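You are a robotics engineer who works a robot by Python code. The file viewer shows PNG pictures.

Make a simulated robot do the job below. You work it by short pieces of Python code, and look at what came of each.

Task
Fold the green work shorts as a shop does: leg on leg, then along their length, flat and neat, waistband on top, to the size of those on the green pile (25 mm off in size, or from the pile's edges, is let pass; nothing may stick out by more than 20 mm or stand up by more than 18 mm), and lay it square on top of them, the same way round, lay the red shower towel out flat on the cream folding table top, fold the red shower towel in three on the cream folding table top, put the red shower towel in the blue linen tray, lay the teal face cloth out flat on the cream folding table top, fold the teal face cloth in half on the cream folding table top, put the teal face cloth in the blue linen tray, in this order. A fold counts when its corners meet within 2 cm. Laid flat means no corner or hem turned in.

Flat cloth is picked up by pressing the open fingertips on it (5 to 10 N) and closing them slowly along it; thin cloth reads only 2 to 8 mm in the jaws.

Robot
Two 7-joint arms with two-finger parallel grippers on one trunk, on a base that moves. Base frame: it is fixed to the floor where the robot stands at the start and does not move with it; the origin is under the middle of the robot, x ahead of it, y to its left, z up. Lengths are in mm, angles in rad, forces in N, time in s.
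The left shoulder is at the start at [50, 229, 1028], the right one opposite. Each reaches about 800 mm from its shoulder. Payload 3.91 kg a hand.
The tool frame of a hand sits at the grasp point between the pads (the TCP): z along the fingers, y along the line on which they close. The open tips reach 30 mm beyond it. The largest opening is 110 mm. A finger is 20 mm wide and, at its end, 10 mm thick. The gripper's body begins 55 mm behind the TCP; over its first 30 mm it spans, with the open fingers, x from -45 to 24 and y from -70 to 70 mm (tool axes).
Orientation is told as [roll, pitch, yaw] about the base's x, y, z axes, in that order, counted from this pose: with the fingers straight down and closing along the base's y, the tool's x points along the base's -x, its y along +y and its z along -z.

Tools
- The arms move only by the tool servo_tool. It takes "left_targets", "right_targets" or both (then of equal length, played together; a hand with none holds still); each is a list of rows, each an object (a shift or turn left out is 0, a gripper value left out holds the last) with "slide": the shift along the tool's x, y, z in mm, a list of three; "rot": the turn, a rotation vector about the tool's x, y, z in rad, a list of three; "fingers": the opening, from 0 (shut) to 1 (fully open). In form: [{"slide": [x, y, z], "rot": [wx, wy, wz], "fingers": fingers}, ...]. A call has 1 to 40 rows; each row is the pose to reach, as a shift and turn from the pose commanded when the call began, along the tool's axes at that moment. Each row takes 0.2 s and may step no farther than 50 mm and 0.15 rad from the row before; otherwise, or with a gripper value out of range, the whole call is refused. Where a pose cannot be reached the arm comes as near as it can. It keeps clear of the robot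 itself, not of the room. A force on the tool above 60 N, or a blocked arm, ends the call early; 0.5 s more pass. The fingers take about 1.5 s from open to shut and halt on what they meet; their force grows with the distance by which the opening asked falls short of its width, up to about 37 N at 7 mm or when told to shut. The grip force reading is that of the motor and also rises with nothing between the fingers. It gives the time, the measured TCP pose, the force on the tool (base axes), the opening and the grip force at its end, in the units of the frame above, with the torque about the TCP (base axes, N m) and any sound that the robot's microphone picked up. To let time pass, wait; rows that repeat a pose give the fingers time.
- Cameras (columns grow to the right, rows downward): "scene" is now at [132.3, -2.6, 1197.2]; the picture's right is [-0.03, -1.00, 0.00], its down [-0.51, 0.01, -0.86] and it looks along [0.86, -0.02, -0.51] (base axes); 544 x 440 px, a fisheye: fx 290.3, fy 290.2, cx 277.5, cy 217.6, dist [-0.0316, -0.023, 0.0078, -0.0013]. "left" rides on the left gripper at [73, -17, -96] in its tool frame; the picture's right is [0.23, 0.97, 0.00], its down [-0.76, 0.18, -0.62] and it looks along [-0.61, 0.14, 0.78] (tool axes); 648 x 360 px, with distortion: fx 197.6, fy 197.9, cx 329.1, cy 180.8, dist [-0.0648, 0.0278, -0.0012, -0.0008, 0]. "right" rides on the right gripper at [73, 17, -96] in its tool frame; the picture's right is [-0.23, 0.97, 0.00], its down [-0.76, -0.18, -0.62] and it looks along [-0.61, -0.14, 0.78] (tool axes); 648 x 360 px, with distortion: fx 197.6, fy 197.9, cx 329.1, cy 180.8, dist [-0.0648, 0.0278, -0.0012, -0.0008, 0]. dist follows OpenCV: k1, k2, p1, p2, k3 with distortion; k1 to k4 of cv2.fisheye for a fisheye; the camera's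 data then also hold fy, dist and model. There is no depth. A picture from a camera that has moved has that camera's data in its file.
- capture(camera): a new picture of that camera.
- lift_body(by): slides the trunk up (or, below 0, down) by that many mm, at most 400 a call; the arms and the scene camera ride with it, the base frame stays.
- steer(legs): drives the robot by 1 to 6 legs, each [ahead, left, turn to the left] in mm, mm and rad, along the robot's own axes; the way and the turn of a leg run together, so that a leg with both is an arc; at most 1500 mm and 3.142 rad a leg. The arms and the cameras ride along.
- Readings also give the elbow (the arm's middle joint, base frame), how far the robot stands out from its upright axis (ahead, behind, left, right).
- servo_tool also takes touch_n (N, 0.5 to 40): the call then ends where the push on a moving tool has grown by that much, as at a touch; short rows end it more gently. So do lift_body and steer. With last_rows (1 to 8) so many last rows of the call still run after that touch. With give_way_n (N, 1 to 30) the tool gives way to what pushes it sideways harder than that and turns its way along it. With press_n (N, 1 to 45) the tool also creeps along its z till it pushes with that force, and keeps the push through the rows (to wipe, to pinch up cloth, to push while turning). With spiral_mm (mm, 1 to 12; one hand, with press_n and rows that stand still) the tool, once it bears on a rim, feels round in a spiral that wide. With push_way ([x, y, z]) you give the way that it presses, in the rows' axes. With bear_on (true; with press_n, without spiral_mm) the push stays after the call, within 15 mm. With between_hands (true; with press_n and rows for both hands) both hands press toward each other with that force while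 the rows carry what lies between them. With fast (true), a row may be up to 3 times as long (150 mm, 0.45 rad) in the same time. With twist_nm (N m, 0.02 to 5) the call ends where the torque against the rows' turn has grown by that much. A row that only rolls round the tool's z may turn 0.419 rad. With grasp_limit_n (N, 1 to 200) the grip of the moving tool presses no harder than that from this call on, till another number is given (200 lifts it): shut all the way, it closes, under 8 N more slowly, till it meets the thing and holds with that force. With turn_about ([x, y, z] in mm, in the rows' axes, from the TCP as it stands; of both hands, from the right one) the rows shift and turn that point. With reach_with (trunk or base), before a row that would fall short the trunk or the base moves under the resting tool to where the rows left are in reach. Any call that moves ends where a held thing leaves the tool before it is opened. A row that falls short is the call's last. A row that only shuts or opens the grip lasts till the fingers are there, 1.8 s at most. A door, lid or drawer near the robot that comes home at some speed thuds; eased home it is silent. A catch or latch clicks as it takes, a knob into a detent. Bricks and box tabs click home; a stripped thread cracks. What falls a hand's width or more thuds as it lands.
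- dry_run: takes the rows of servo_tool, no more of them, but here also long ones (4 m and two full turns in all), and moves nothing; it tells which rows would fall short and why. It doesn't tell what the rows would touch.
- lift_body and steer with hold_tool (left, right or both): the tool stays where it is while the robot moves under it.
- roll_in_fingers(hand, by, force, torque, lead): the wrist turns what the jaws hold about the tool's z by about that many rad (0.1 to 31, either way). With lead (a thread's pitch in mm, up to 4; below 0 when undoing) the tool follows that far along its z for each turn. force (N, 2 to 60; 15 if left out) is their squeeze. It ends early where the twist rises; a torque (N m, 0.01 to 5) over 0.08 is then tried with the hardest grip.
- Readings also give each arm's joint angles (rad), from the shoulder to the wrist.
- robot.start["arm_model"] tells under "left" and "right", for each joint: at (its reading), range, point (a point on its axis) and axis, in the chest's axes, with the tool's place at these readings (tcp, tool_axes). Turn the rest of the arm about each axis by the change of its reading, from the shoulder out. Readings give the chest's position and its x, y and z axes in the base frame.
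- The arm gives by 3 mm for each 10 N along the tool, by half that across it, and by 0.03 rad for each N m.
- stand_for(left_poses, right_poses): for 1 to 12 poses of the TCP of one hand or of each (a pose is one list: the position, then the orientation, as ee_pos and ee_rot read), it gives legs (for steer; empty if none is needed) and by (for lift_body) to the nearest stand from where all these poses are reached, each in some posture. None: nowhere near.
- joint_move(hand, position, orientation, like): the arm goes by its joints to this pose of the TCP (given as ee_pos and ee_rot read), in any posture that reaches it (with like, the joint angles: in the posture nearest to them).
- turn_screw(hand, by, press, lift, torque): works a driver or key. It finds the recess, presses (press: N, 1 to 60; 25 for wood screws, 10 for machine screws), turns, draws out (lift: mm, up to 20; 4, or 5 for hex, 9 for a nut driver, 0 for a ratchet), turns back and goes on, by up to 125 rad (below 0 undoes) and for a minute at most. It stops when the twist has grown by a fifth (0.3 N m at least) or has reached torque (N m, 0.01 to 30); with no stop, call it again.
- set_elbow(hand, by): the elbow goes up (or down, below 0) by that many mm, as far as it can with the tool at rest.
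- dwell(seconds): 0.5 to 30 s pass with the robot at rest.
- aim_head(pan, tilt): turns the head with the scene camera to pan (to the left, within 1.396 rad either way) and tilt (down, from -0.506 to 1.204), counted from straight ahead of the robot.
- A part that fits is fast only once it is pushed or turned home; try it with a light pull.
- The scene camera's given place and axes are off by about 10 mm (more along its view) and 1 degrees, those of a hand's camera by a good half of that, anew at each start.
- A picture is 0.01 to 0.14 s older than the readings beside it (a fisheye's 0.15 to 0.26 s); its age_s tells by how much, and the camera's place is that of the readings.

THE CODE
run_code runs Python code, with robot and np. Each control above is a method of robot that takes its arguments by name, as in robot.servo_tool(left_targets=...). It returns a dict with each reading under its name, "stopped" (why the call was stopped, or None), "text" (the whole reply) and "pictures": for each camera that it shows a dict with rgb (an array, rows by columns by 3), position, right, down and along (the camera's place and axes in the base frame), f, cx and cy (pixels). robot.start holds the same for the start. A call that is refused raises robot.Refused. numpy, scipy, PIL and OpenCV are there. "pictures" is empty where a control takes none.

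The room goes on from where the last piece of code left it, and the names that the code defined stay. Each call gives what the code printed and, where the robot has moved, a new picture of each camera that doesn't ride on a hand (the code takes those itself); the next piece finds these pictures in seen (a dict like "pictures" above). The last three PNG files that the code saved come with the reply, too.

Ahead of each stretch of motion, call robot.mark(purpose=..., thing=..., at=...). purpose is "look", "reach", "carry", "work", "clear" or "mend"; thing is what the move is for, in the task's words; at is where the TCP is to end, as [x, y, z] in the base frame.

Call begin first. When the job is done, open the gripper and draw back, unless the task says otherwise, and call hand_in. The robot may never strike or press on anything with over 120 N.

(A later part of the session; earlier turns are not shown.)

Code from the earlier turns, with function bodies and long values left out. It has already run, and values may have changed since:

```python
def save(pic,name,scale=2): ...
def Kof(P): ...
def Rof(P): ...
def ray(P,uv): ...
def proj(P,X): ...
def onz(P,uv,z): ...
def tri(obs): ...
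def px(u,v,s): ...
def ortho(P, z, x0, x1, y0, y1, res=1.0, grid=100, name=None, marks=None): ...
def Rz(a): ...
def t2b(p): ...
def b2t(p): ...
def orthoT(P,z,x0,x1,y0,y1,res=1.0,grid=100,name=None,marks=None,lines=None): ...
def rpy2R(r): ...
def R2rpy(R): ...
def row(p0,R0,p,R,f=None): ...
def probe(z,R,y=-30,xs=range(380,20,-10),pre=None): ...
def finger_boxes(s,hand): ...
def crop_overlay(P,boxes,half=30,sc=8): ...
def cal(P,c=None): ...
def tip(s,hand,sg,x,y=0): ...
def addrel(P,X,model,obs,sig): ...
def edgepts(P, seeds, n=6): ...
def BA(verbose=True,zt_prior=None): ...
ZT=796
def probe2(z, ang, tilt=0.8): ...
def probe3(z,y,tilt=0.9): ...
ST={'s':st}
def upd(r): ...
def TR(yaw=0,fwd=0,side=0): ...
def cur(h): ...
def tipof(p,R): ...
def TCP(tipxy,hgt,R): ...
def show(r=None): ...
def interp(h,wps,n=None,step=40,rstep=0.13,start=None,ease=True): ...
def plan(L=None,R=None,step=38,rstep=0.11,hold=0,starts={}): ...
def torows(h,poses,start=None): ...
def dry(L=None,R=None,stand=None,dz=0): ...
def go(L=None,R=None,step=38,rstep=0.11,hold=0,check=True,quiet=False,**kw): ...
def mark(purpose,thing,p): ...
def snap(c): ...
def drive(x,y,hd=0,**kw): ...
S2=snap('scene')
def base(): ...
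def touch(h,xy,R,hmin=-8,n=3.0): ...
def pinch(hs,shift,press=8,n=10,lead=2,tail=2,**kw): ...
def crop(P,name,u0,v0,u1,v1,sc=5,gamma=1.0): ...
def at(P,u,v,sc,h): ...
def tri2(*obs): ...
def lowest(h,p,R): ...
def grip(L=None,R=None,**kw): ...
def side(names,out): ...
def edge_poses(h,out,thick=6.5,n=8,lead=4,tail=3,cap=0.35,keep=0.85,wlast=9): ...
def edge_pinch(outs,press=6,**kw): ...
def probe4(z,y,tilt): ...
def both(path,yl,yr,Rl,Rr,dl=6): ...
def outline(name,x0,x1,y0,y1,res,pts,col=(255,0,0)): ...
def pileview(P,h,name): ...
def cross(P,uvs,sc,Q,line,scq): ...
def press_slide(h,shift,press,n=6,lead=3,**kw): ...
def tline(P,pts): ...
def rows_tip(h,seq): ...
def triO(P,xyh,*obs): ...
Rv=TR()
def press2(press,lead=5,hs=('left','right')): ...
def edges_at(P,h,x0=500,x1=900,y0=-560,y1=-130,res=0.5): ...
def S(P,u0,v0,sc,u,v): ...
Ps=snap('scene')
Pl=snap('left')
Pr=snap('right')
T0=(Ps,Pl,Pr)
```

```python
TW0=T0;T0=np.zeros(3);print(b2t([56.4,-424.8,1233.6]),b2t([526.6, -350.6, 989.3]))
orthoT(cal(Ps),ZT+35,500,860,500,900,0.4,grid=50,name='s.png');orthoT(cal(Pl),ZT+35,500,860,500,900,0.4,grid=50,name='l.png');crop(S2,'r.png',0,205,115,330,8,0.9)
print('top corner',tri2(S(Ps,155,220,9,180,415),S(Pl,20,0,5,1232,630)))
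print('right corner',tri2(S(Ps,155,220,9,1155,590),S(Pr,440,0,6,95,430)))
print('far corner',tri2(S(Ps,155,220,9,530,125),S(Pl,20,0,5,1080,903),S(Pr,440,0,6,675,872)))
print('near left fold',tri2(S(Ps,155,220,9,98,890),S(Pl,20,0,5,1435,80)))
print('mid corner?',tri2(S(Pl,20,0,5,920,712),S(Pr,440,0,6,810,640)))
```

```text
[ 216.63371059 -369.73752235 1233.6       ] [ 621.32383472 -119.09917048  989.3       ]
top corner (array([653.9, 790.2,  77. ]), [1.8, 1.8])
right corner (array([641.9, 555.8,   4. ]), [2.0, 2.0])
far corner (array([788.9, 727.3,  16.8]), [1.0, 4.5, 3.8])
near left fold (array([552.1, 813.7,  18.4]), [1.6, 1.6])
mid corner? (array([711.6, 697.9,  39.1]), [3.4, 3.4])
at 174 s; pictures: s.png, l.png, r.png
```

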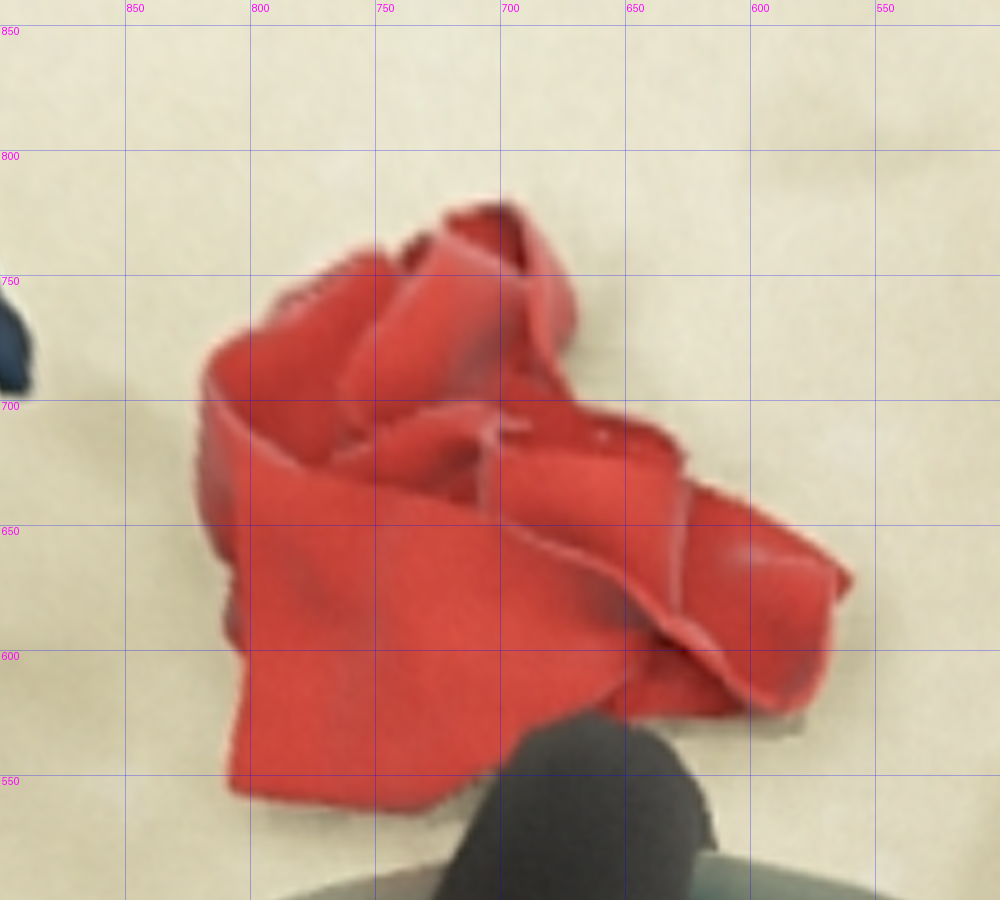

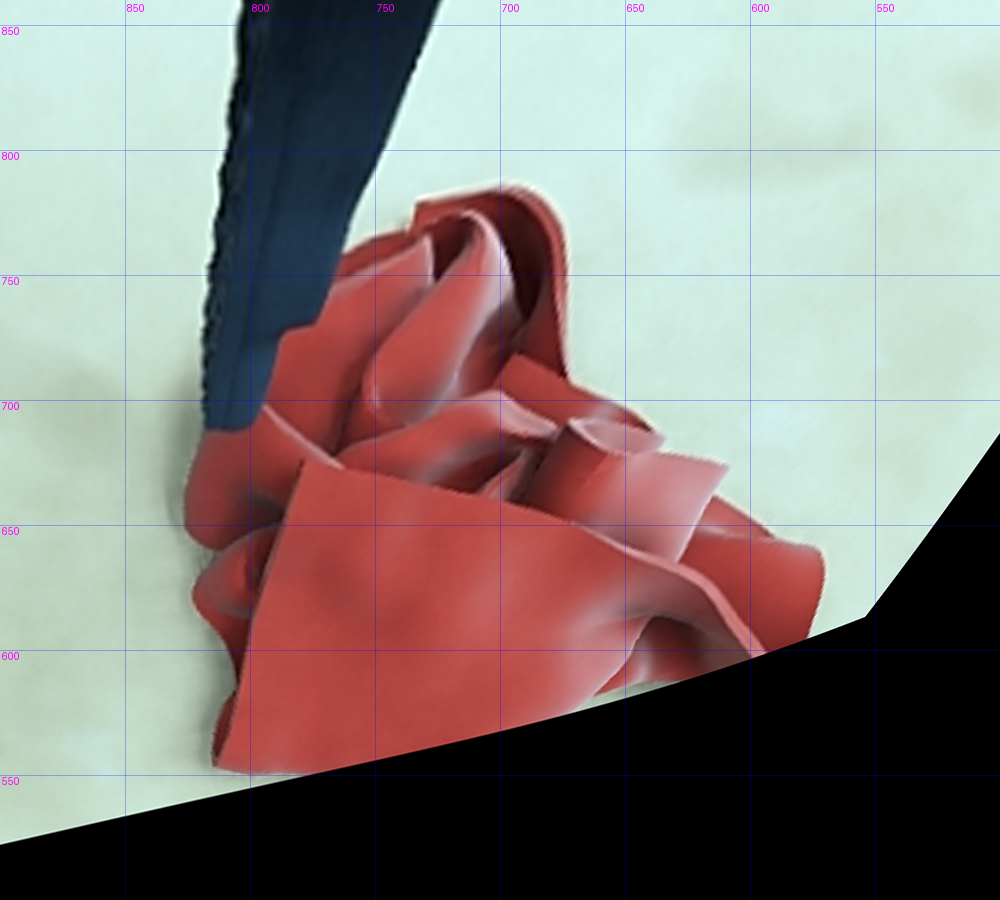

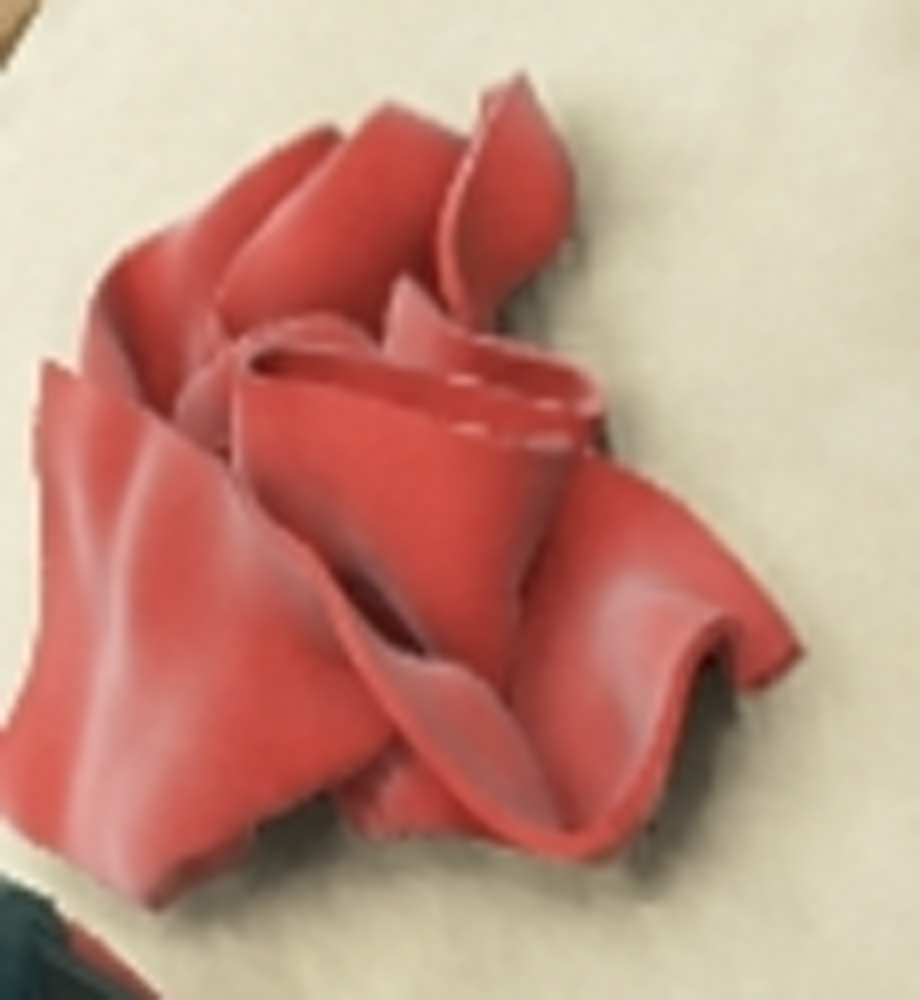

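```python
print('top corner',tri2(S(S2,0,205,8,45,360),S(Pl,20,0,5,1232,630),S(Ps,155,220,9,180,415)))
RA=TR(yaw=-1.75,fwd=-0.35,side=0.05);RB=TR(yaw=-0.44)
mark('reach','red shower towel',TCP((655,775),115,RA))
go(L=[(TCP((660,772),118,RA),RA,0.3)],R=[(TCP((640,530),110,RB),RB,0.42),(TCP((645,566),62,RB),RB,0.42)])
Ps=snap('scene');Pl=snap('left');Pr=snap('right')
save(Ps,'s.png',2);save(Pl,'l.png',2);save(Pr,'r.png',2)
```

```text
top corner (array([654. , 790.3,  74.9]), [1.8, 2.6, 1.2])
t 177.5 stopped None base [ 2.23317e+02  6.03850e+02 -1.10000e-02] chest z 1234.7
  left tip [660.2 771.8 118. ] zax [-0.34  0.05 -0.94] yax [ 0.92 -0.16 -0.35] w 35.2 gf 0.2 F [-0.4  0.7 -0.4] elb [ 535.  982. 1152.] q [ 1.25  0.58 -1.46  1.47  1.56 -1.74 -0.83]
  right tip [645.3 565.7  62. ] zax [-0. -0. -1.] yax [ 0.42  0.91 -0.  ] w 45.4 gf 0.0 F [ 0.  -0.3  0.1] elb [ 573.  305. 1207.] q [ 1.51  0.27 -2.    1.62 -1.66  1.14 -1.34]
   left joints allow a turn about the tool's z of : [2.094, -3.84]
   right joints allow a turn about the tool's z of : [4.363, -1.571]
   stops so far : 1
at 178 s; pictures: scene, s.png, l.png, r.png
```

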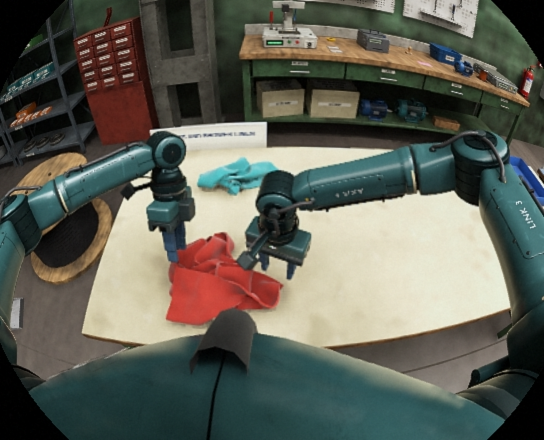

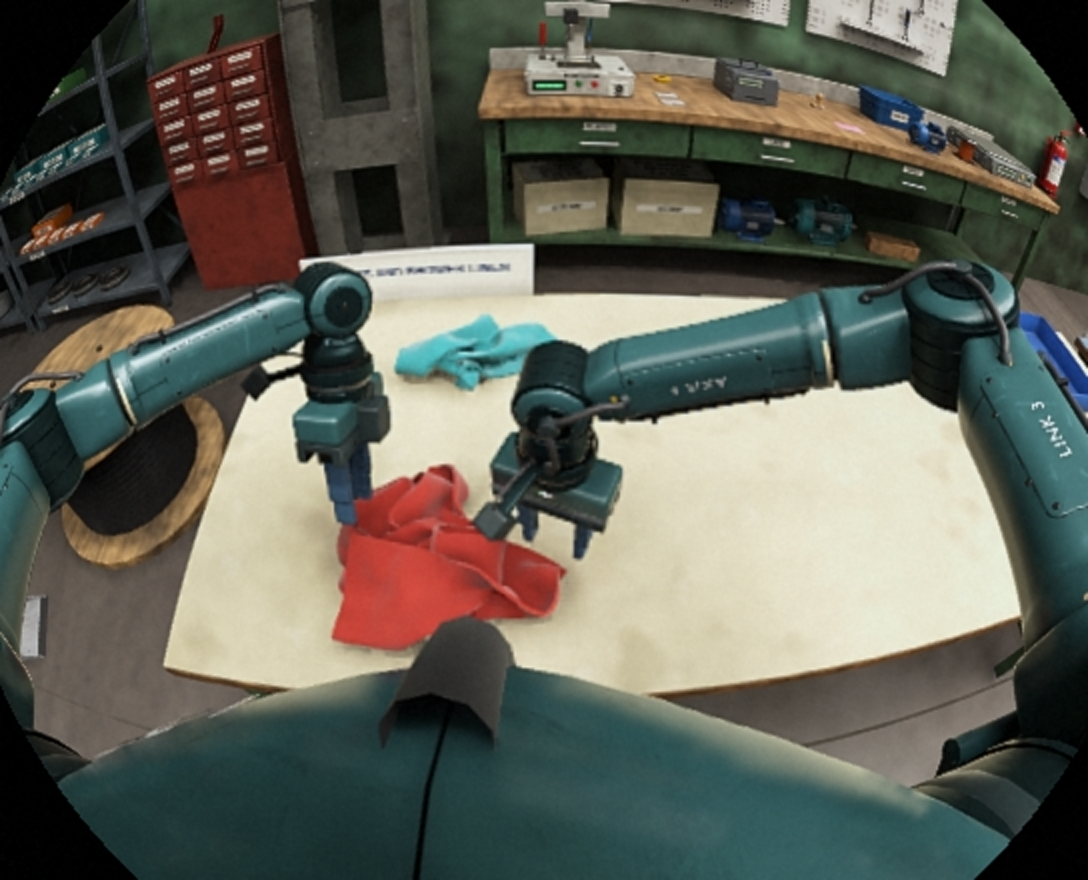

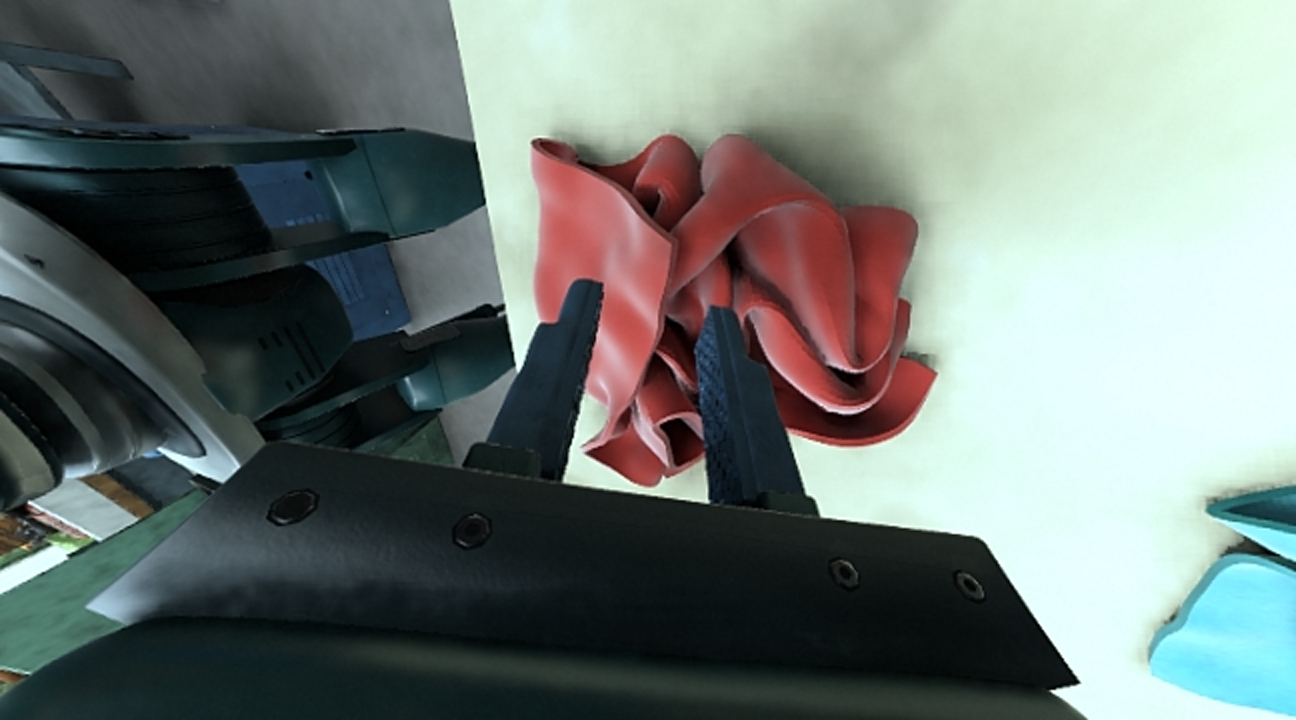

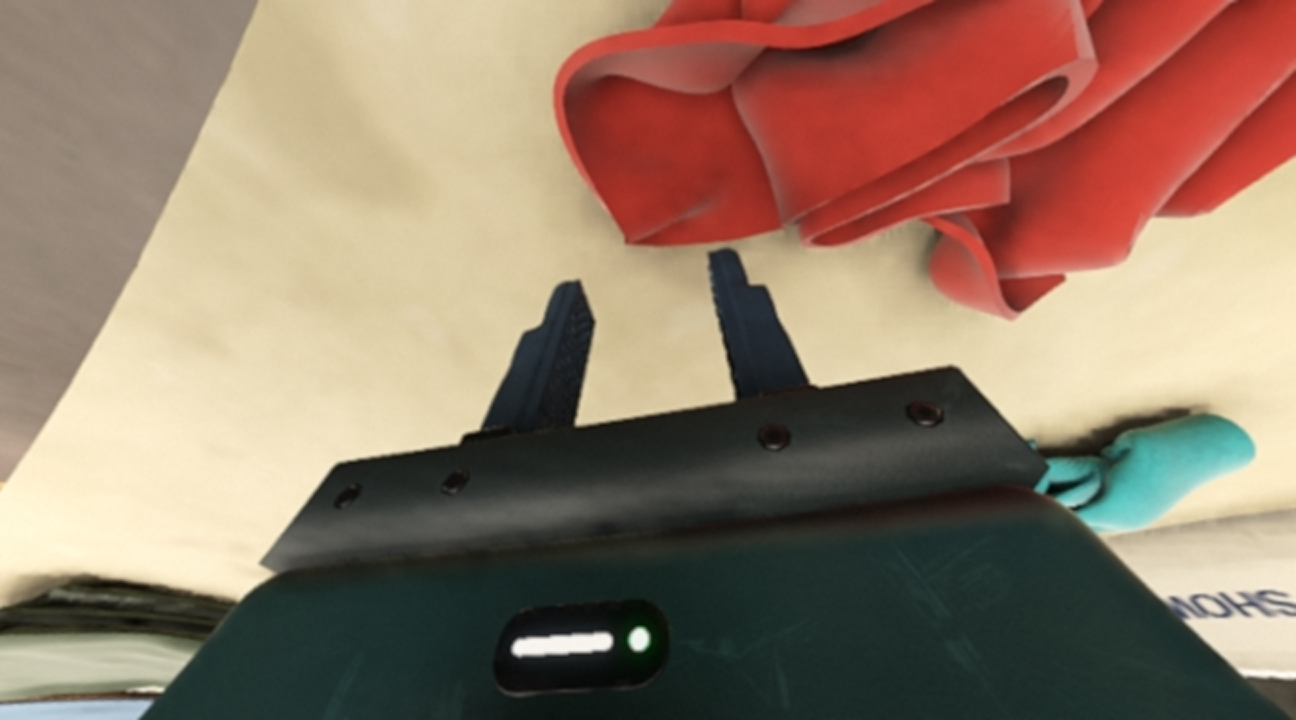

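```python
print('A',tri2((Pl,676,240,2),S(TW0[1],20,0,5,1232,630)))
def curve3(P,pts,Q,pts2):
    "match points of a curve in P with a polyline in Q (pixels)"
    q=np.array(pts2,float);t=np.linspace(0,len(q)-1,200);qq=np.c_[np.interp(t,range(len(q)),q[:,0]),np.interp(t,range(len(q)),q[:,1])]
    for p in pts:
        best=min(((tri([(cal(P),p),(cal(Q),tuple(u))]),i) for i,u in enumerate(qq)),key=lambda z:sum(z[0][1]))
        print((b2t(best[0][0])-[0,0,ZT]).round(1),best[0][1],best[1])
curve3(TW0[1],[px(100+1170,605,5),px(100+1230,655,5),px(100+1285,715,5)],Pl,[px(u,v,2) for u,v in((660,300),(672,290),(705,265),(740,230),(765,210),(790,202),(830,207))])
print('short hem')
curve3(TW0[1],[px(100+u,v,5) for u,v in((1170,603),(1050,560),(950,525))],Pl,[px(u,v,2) for u,v in((676,240),(672,270),(663,310),(657,345),(635,400))])
print('long hem')
curve3(TW0[1],[px(100+u,v,5) for u,v in((1270,540),(1320,420),(1370,250))],Pl,[px(u,v,2) for u,v in((676,240),(650,218),(625,192),(590,170),(550,158))])
print('B',tri2((Pr,628,243,2),S(TW0[2],440,0,6,95,430)),at(Pr,628,243,2,3),at(Pr,720,244,2,3),at(Pr,780,228,2,3))
crop(Pl,'l.png',250,55,480,255,6,0.9);crop(Pr,'r.png',260,0,440,150,7,0.8)
```

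```text
A (array([655.9, 788.3,  77.6]), [1.4, 1.4])
[664.5 769.   52.2] [0.0, 0.0] 67
[674.7 783.4  51.5] [0.0, 0.0] 92
[686.7 798.2  54.5] [0.0, 0.0] 132
short hem
[654.4 775.3  73.1] [0.0, 0.0] 37
[650.8 749.4  71.3] [0.0, 0.0] 102
[648.3 728.1  69.2] [0.0, 0.0] 150
long hem
[637.  795.4  70.6] [0.0, 0.0] 70
[614.6 801.5  57.2] [0.0, 0.0] 127
[582.6 807.1  52.1] [0.4, 0.4] 199
B (array([641.4, 554.2,   5.3]), [1.8, 1.8]) [643.9 553.3] [671.9 589.5] [682.6 617.4]
at 178 s; pictures: l.png, r.png
```

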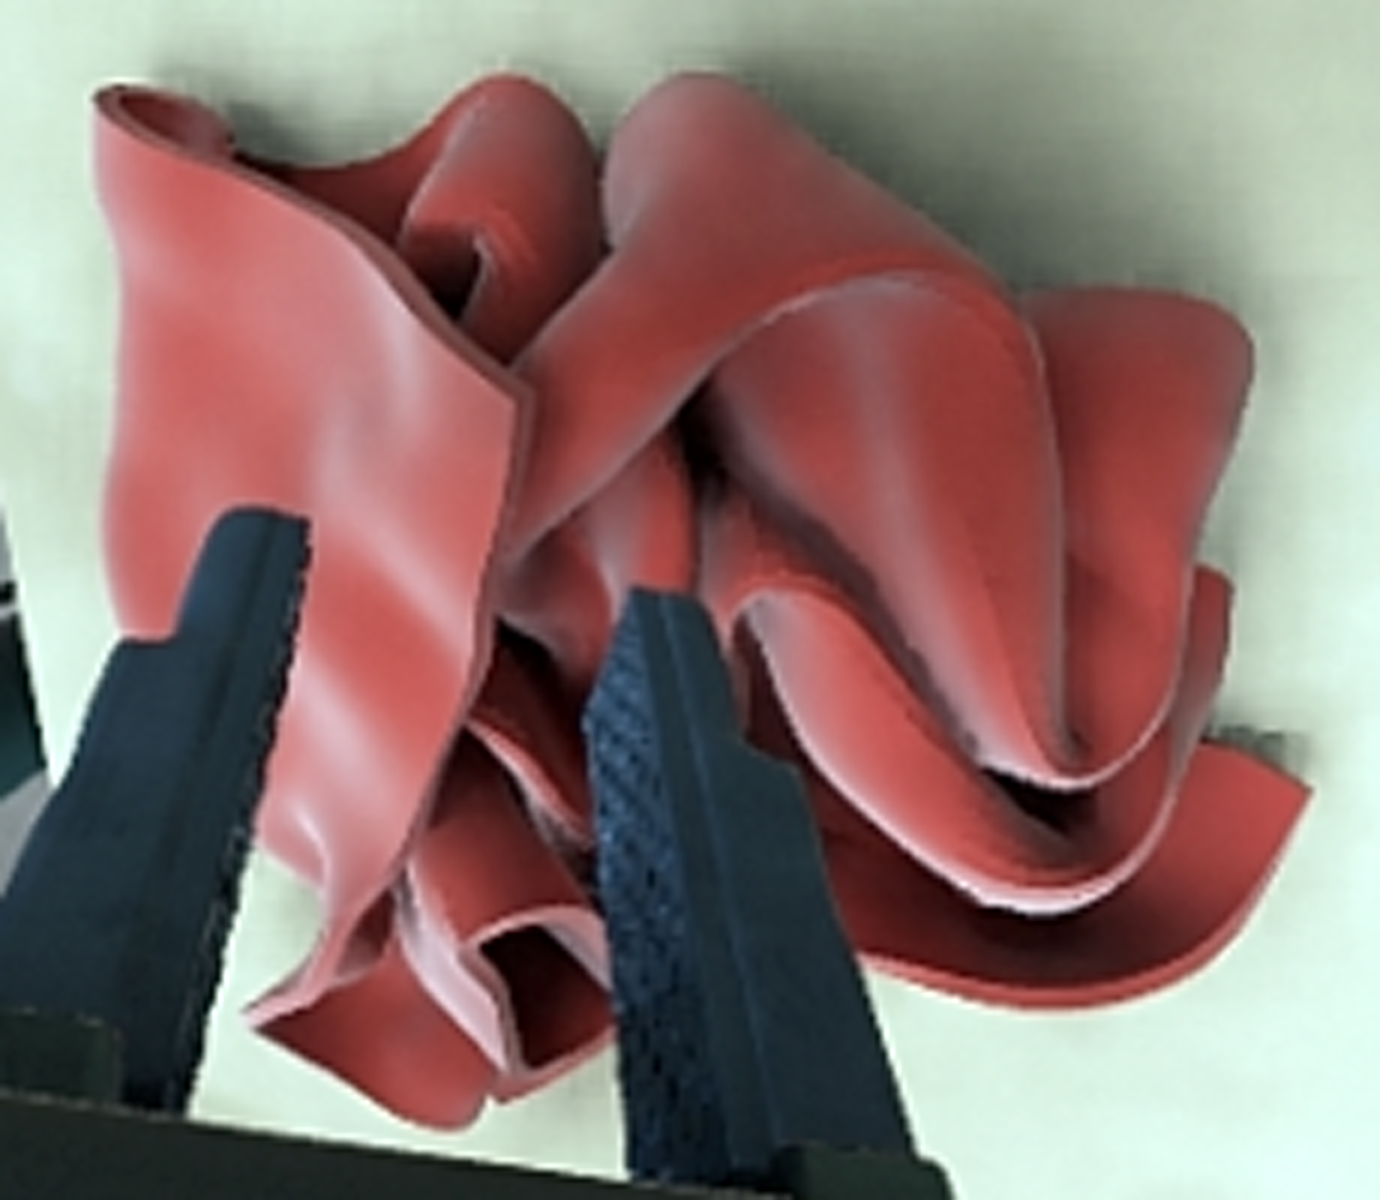

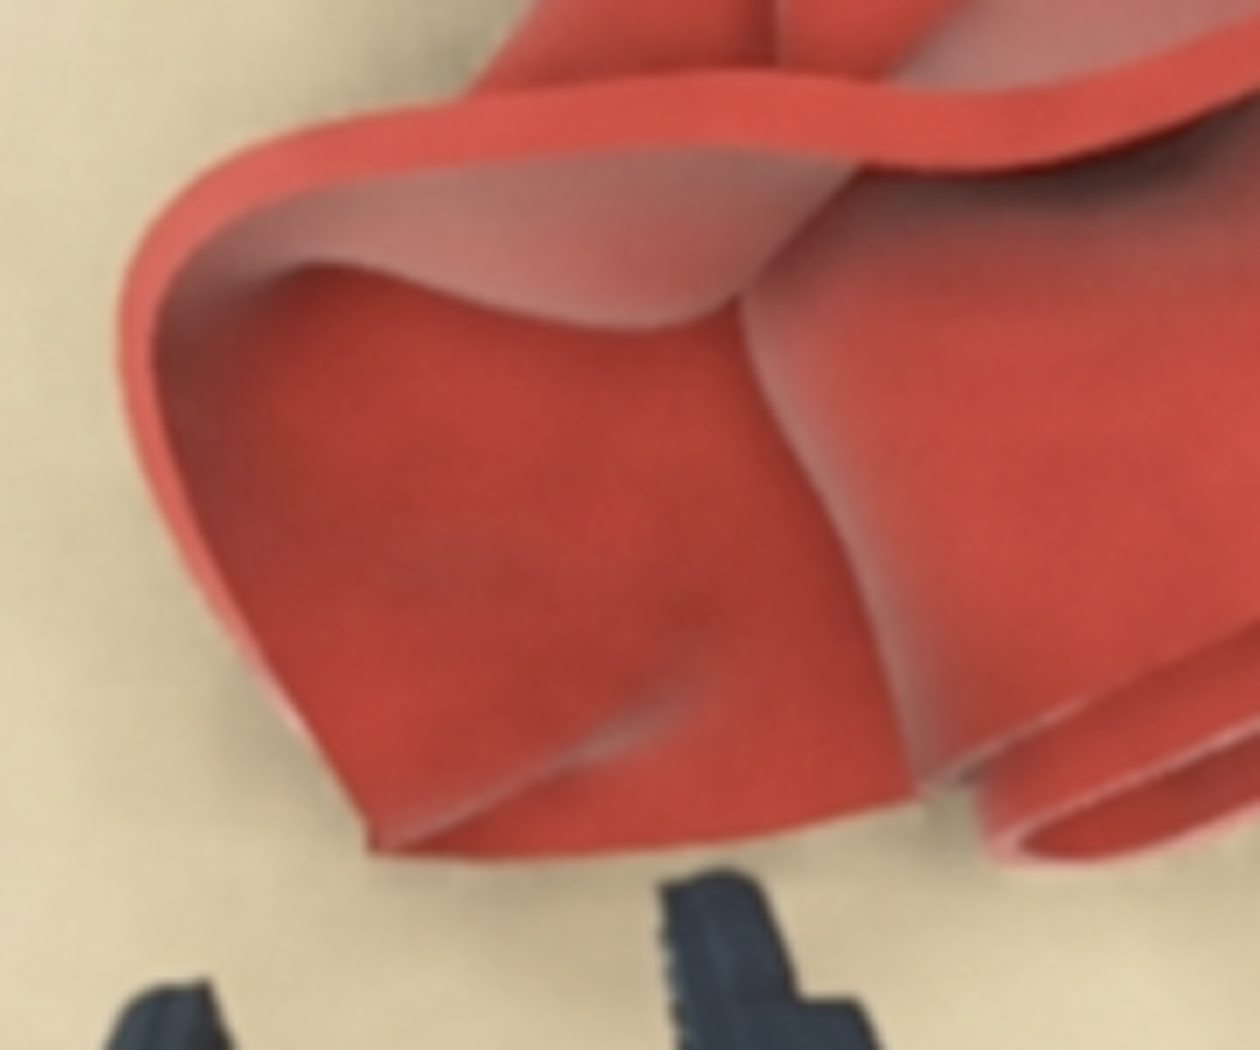

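```python
for f in(0.6,0.75,0.9):
    R_=TR(yaw=-1.7,fwd=-f,side=0.05);print(f,dry(L=[(TCP((638,776),63,R_),R_)]))
for fw in(0.0,0.6,1.2):
    Rh=TR(yaw=-np.pi/2,fwd=fw)
    print(fw,dry(L=[(TCP((660,800),300,Rh),TR(yaw=-np.pi/2)),(TCP((700,790),600,Rh),Rh)],R=[(TCP((660,500),300,Rh),TR(yaw=-1.2)),(TCP((700,450),600,Rh),Rh)]))
print({k:(np.round(v['range'],2)) for k,v in enumerate(robot.start['arm_model']['left']['joints'])} if 'joints' in robot.start['arm_model']['left'] else robot.start['arm_model']['left'])
```

```text
0.6 every row is in reach
0.75 every row is in reach
0.9 every row is in reach
0.0 every row is in reach
0.6 every row is in reach
1.2 every row is in reach
{'at': [2.36527, 0.64158, -1.94953, 1.59122, 2.1937, -1.69698, 0.86254], 'range': [[-1.15192, 2.96706], [-0.40143, 2.56563], [-2.56563, 2.56563], [0.03491, 2.51327], [-2.86234, 2.86234], [-2.00713, 2.00713], [-3.00197, 3.00197]], 'point': [[50.0, 164.6, 0.0], [50.0, 229.0, 0.0], [102.2, 284.7, 53.2], [237.1, 399.6, 180.0], [310.2, 338.7, 203.5], [441.1, 184.4, 229.2], [440.9, 184.2, 174.2]], 'axis': [[0.0, -1.0, 0.0], [-0.7135, 0.0, 0.7007], [-0.5614, -0.5984, -0.5716], [0.5079, 0.2962, -0.8089], [-0.6418, 0.7564, -0.126], [-0.763, -0.6464, 0.0055], [0.0042, 0.0036, 1.0]], 'slides': [False, False, False, False, False, False, False], 'tcp': [440.3, 183.7, 39.2], 'tool_axes': [[-1.0, 0.0054, 0.0042], [0.0054, 1.0, -0.0036], [-0.0042, -0.0036, -1.0]]}
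at 178 s; pictures: scene
```

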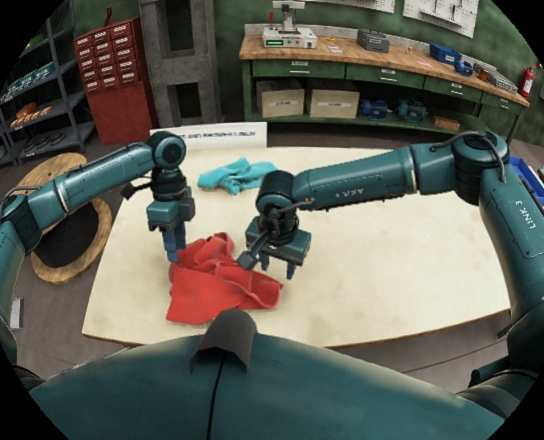

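```python
RA=TR(yaw=-1.70,fwd=-0.75,side=0.07);RB=TR(yaw=-0.70,fwd=0.064,side=0.077)
gA=np.array([635.5,777.,60.5]);ax=RA[:,2];pre=gA-ax*36
mark('reach','red shower towel',TCP(gA[:2],gA[2],RA))
go(L=[(TCP(pre[:2],pre[2],RA),RA,0.255)],R=[(TCP((648,566),42,RB),RB,0.34),(TCP((647,567),16,RB),RB,0.34)])
Ps=snap('scene');Pl=snap('left');Pr=snap('right')
crop(Pl,'l.png',230,55,440,255,5,0.9);crop(Pr,'r.png',230,30,440,230,5,0.8)
print('A',tri2(S(TW0[1],20,0,5,1232,630),S(Ps,155,220,9,180,415)))
```

```text
t 179.0 stopped None base [ 2.23317e+02  6.03850e+02 -1.10000e-02] chest z 1234.3
  left tip [659.9 775.3  86.6] zax [-0.68  0.05 -0.73] yax [ 0.72 -0.08 -0.68] w 27.2 gf 0.1 F [ 0.1  0.1 -0.2] elb [ 559.  904. 1130.] q [ 1.22  0.31 -1.54  0.85  1.73 -1.96 -1.07]
  right tip [646.8 566.8  15.9] zax [ 0.07  0.08 -0.99] yax [0.64 0.76 0.11] w 37.3 gf 0.1 F [0.1 0.  0.1] elb [ 564.  294. 1175.] q [ 1.4   0.31 -2.03  1.62 -1.84  0.99 -1.01]
   left joints allow a turn about the tool's z of : [1.92, -4.014]
   right joints allow a turn about the tool's z of : [4.712, -1.92]
   stops so far : 1
A (array([654.2, 790.2,  76.9]), [1.6, 1.6])
at 179 s; pictures: scene, l.png, r.png
```

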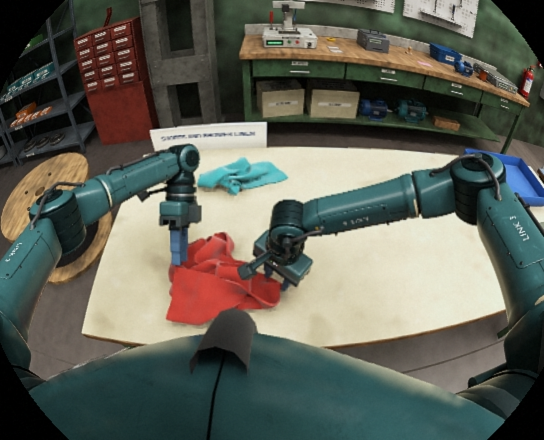

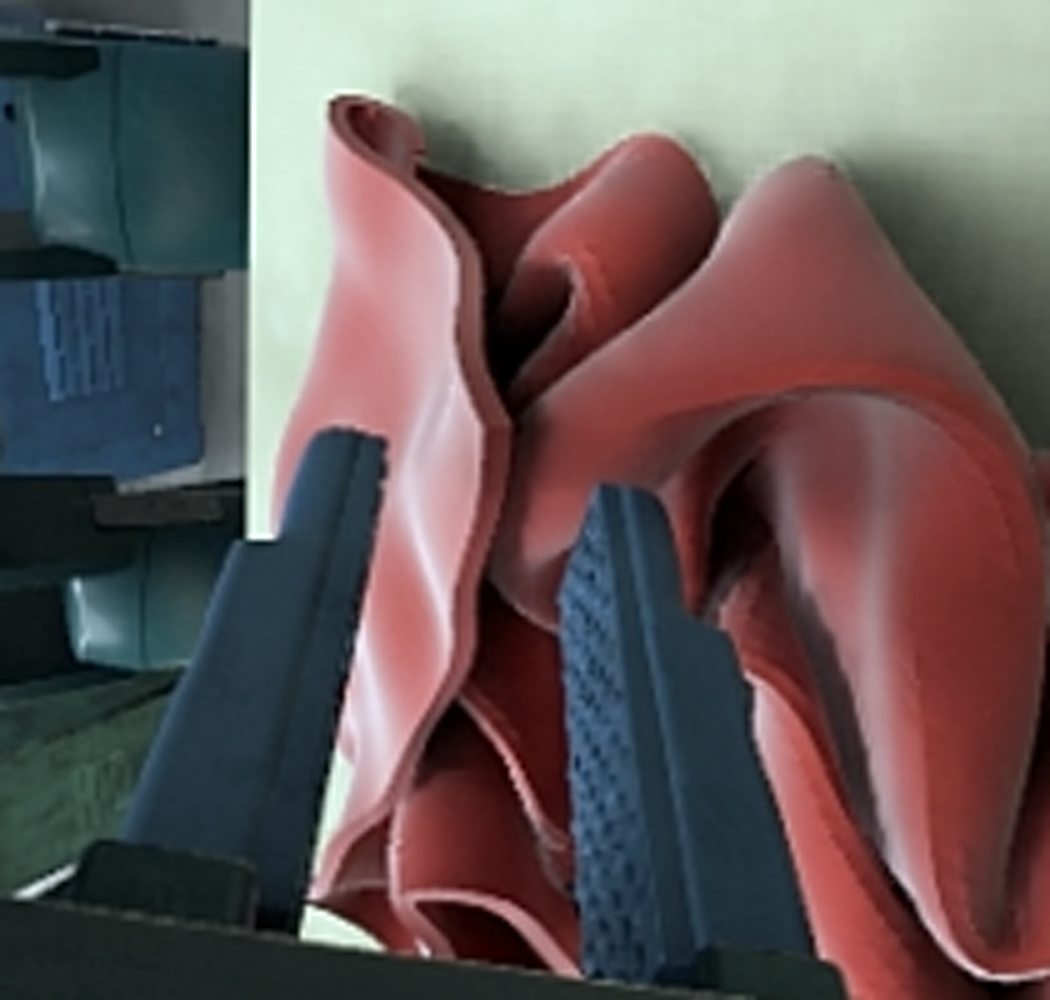

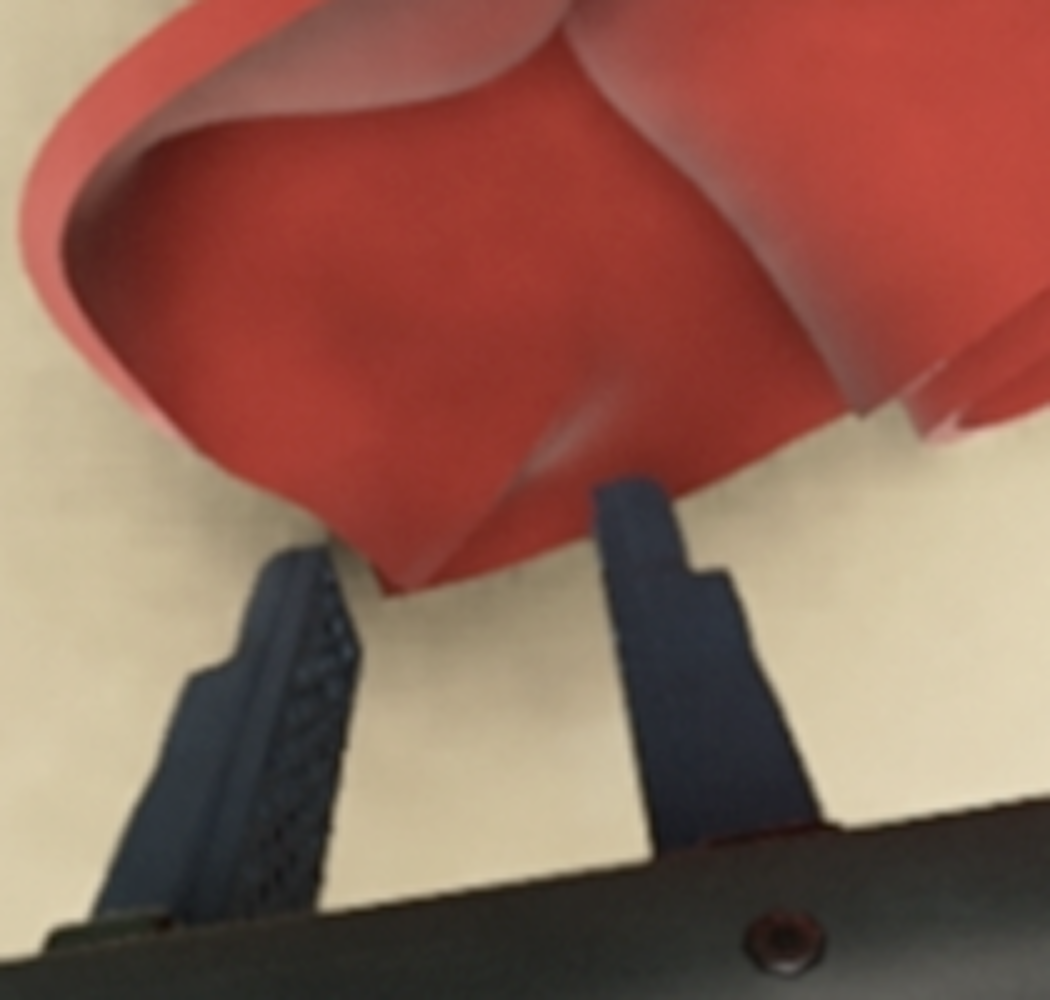

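```python
def fingers(h,p=None,R=None,w=None):
    if p is None: p,R=cur(h)
    if w is None: w=ST['s'][h+'_gripper_width']
    return [np.array([p+R@[x,s*(w/2+y),30] for x,y in((-10,0),(10,0),(10,10),(-10,10))])-[0,0,ZT] for s in(1,-1)]
def topview(P,h,x0,x1,y0,y1,name,res=0.2,grid=20,polys=()):
    orthoT(cal(P),ZT+h,x0,x1,y0,y1,res,grid=grid,name=name)
    for q in polys: outline(name,x0,x1,y0,y1,res,q,(0,255,0))
topview(Pr,4,580,720,510,650,'r.png',polys=fingers('right'))
```

```text
at 179 s; pictures: r.png
```

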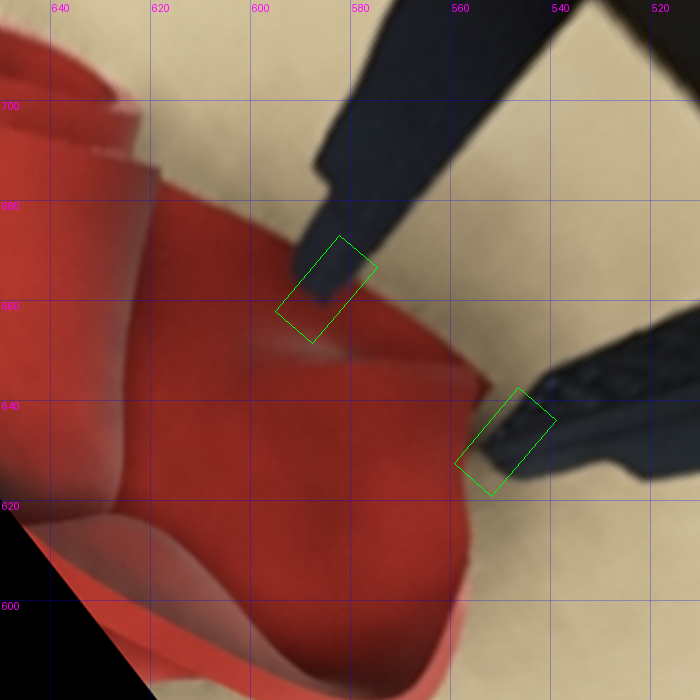

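```python
go(L=[(TCP(gA[:2],gA[2],RA),RA)],R=[(TCP((644.5,566.5),8,RB),RB)],step=15,quiet=True)
Pl0=snap('left')
grip(L=0.0)
edge_pinch({'right':(-0.643,-0.766)},press=6.5,thick=4.5,lead=5)
Pl=snap('left');Pr=snap('right')
crop(Pl0,'a.png',230,55,440,255,4,0.9);crop(Pl,'b.png',230,55,440,255,4,0.9);side(['a.png','b.png'],'l.png');crop(Pr,'r.png',230,30,440,230,5,0.8)
```

```text
t 184.3 stopped None base [ 2.23371e+02  6.03981e+02 -1.10000e-02] chest z 1234.2
  left tip [635.6 776.3  60.8] zax [-0.68  0.05 -0.73] yax [ 0.73 -0.08 -0.68] w 2.5 gf 37.1 F [-0.3  0.6 -0.1] elb [ 548.  923. 1115.] q [ 1.16  0.37 -1.54  0.98  1.72 -1.89 -1.02]
  right tip [655.2 577.5   7.9] zax [ 0.22  0.26 -0.94] yax [0.61 0.71 0.35] w 3.5 gf 26.8 F [ 1.9 -1.4  4.9] elb [ 551.  263. 1158.] q [ 1.34  0.41 -2.02  1.72 -2.16  0.79 -0.84]
   left_mean force : [0.1, 0.46, 0.17]
   right_mean force : [-3.33, -3.15, 6.63]
   right joints allow a turn about the tool's z of : [4.887, -2.618]
   stops so far : 1
at 184 s; pictures: scene, l.png, r.png
```

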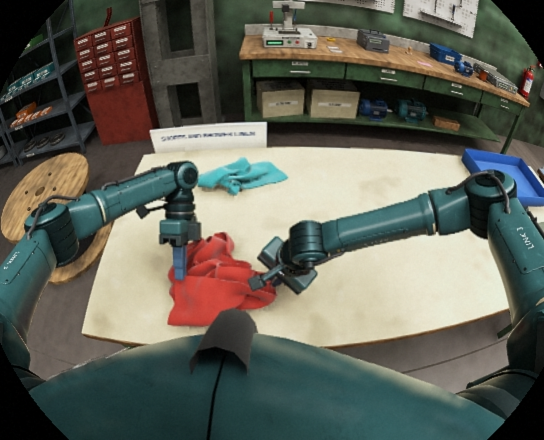

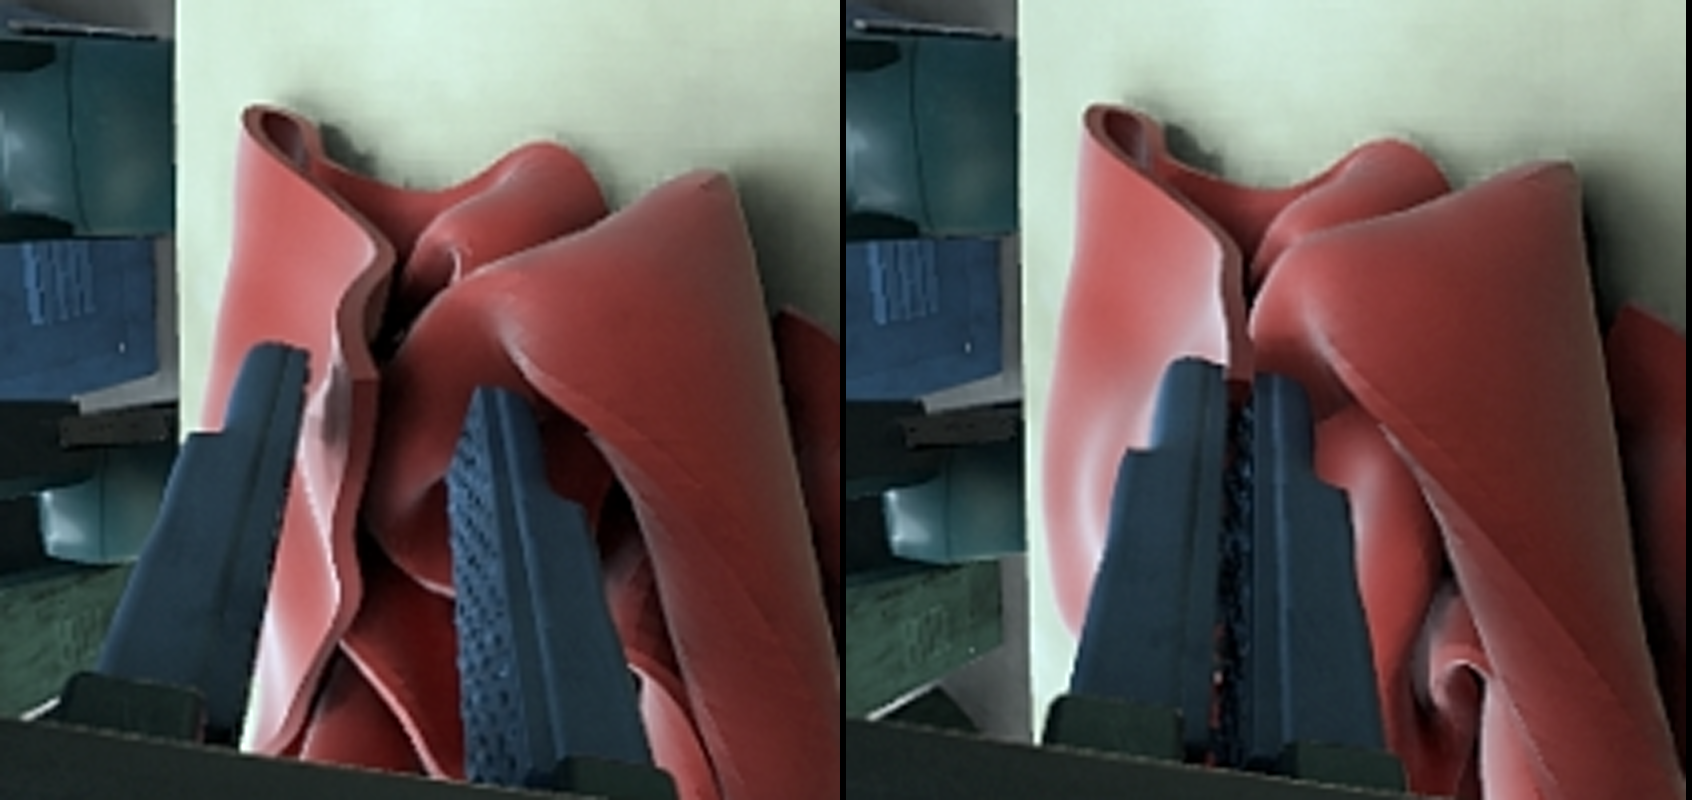

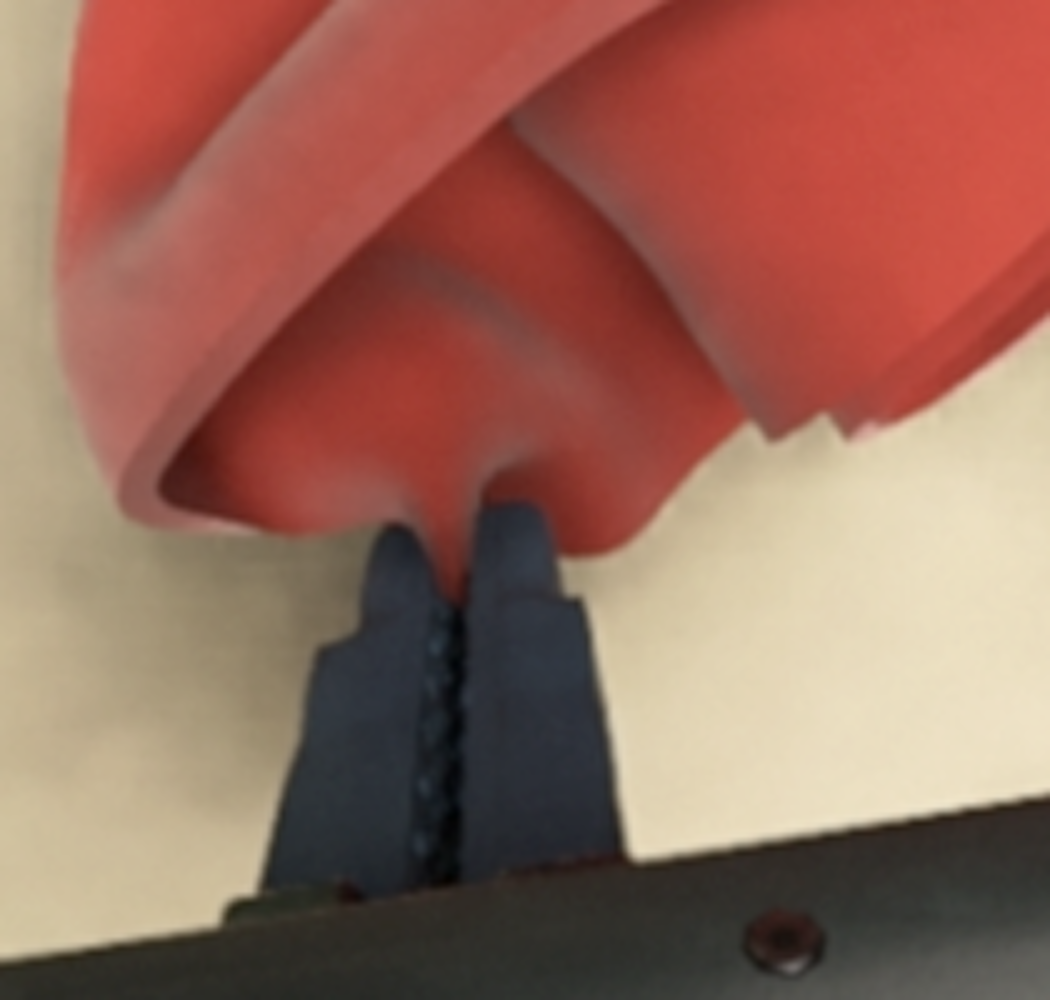

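```python
Rq=TR(yaw=-np.pi/2)
Rq3=TR(yaw=-np.pi/2,fwd=0.3)
mark('work','red shower towel',TCP((670,780),330,Rq3))
go(L=[(TCP((645,780),110,RA),TR(yaw=-1.66,fwd=-0.55)),(TCP((670,780),330,Rq3),Rq3)],R=[(TCP((655,560),70,RB),TR(yaw=-0.9,fwd=0.1,side=0.15)),(TCP((670,490),330,Rq3),Rq3)],step=32)
Ps=snap('scene');Pl=snap('left');Pr=snap('right')
save(Ps,'s.png',2);save(Pl,'l.png',2);save(Pr,'r.png',2)
```

```text
t 187.0 stopped None base [ 2.23186e+02  6.03904e+02 -1.10000e-02] chest z 1233.7
  left tip [669.3 779.7 330.2] zax [ 0.3   0.   -0.96] yax [0.96 0.   0.3 ] w 2.5 gf 37.3 F [-0.1  0.2 -0.8] elb [ 499. 1047. 1250.] q [ 1.62  0.84 -1.27  2.06  1.47 -1.75 -0.37]
  right tip [668.9 490.1 328.4] zax [ 0.29  0.   -0.96] yax [0.96 0.01 0.29] w 3.2 gf 25.8 F [0.1 0.1 0. ] elb [ 511.  203. 1331.] q [ 1.96  0.64 -1.68  1.99 -1.52  1.49 -0.25]
   left joints allow a turn about the tool's z of : [2.618, -3.316]
   right joints allow a turn about the tool's z of : [3.142, -2.618]
   stops so far : 1
at 187 s; pictures: scene, s.png, l.png, r.png
```

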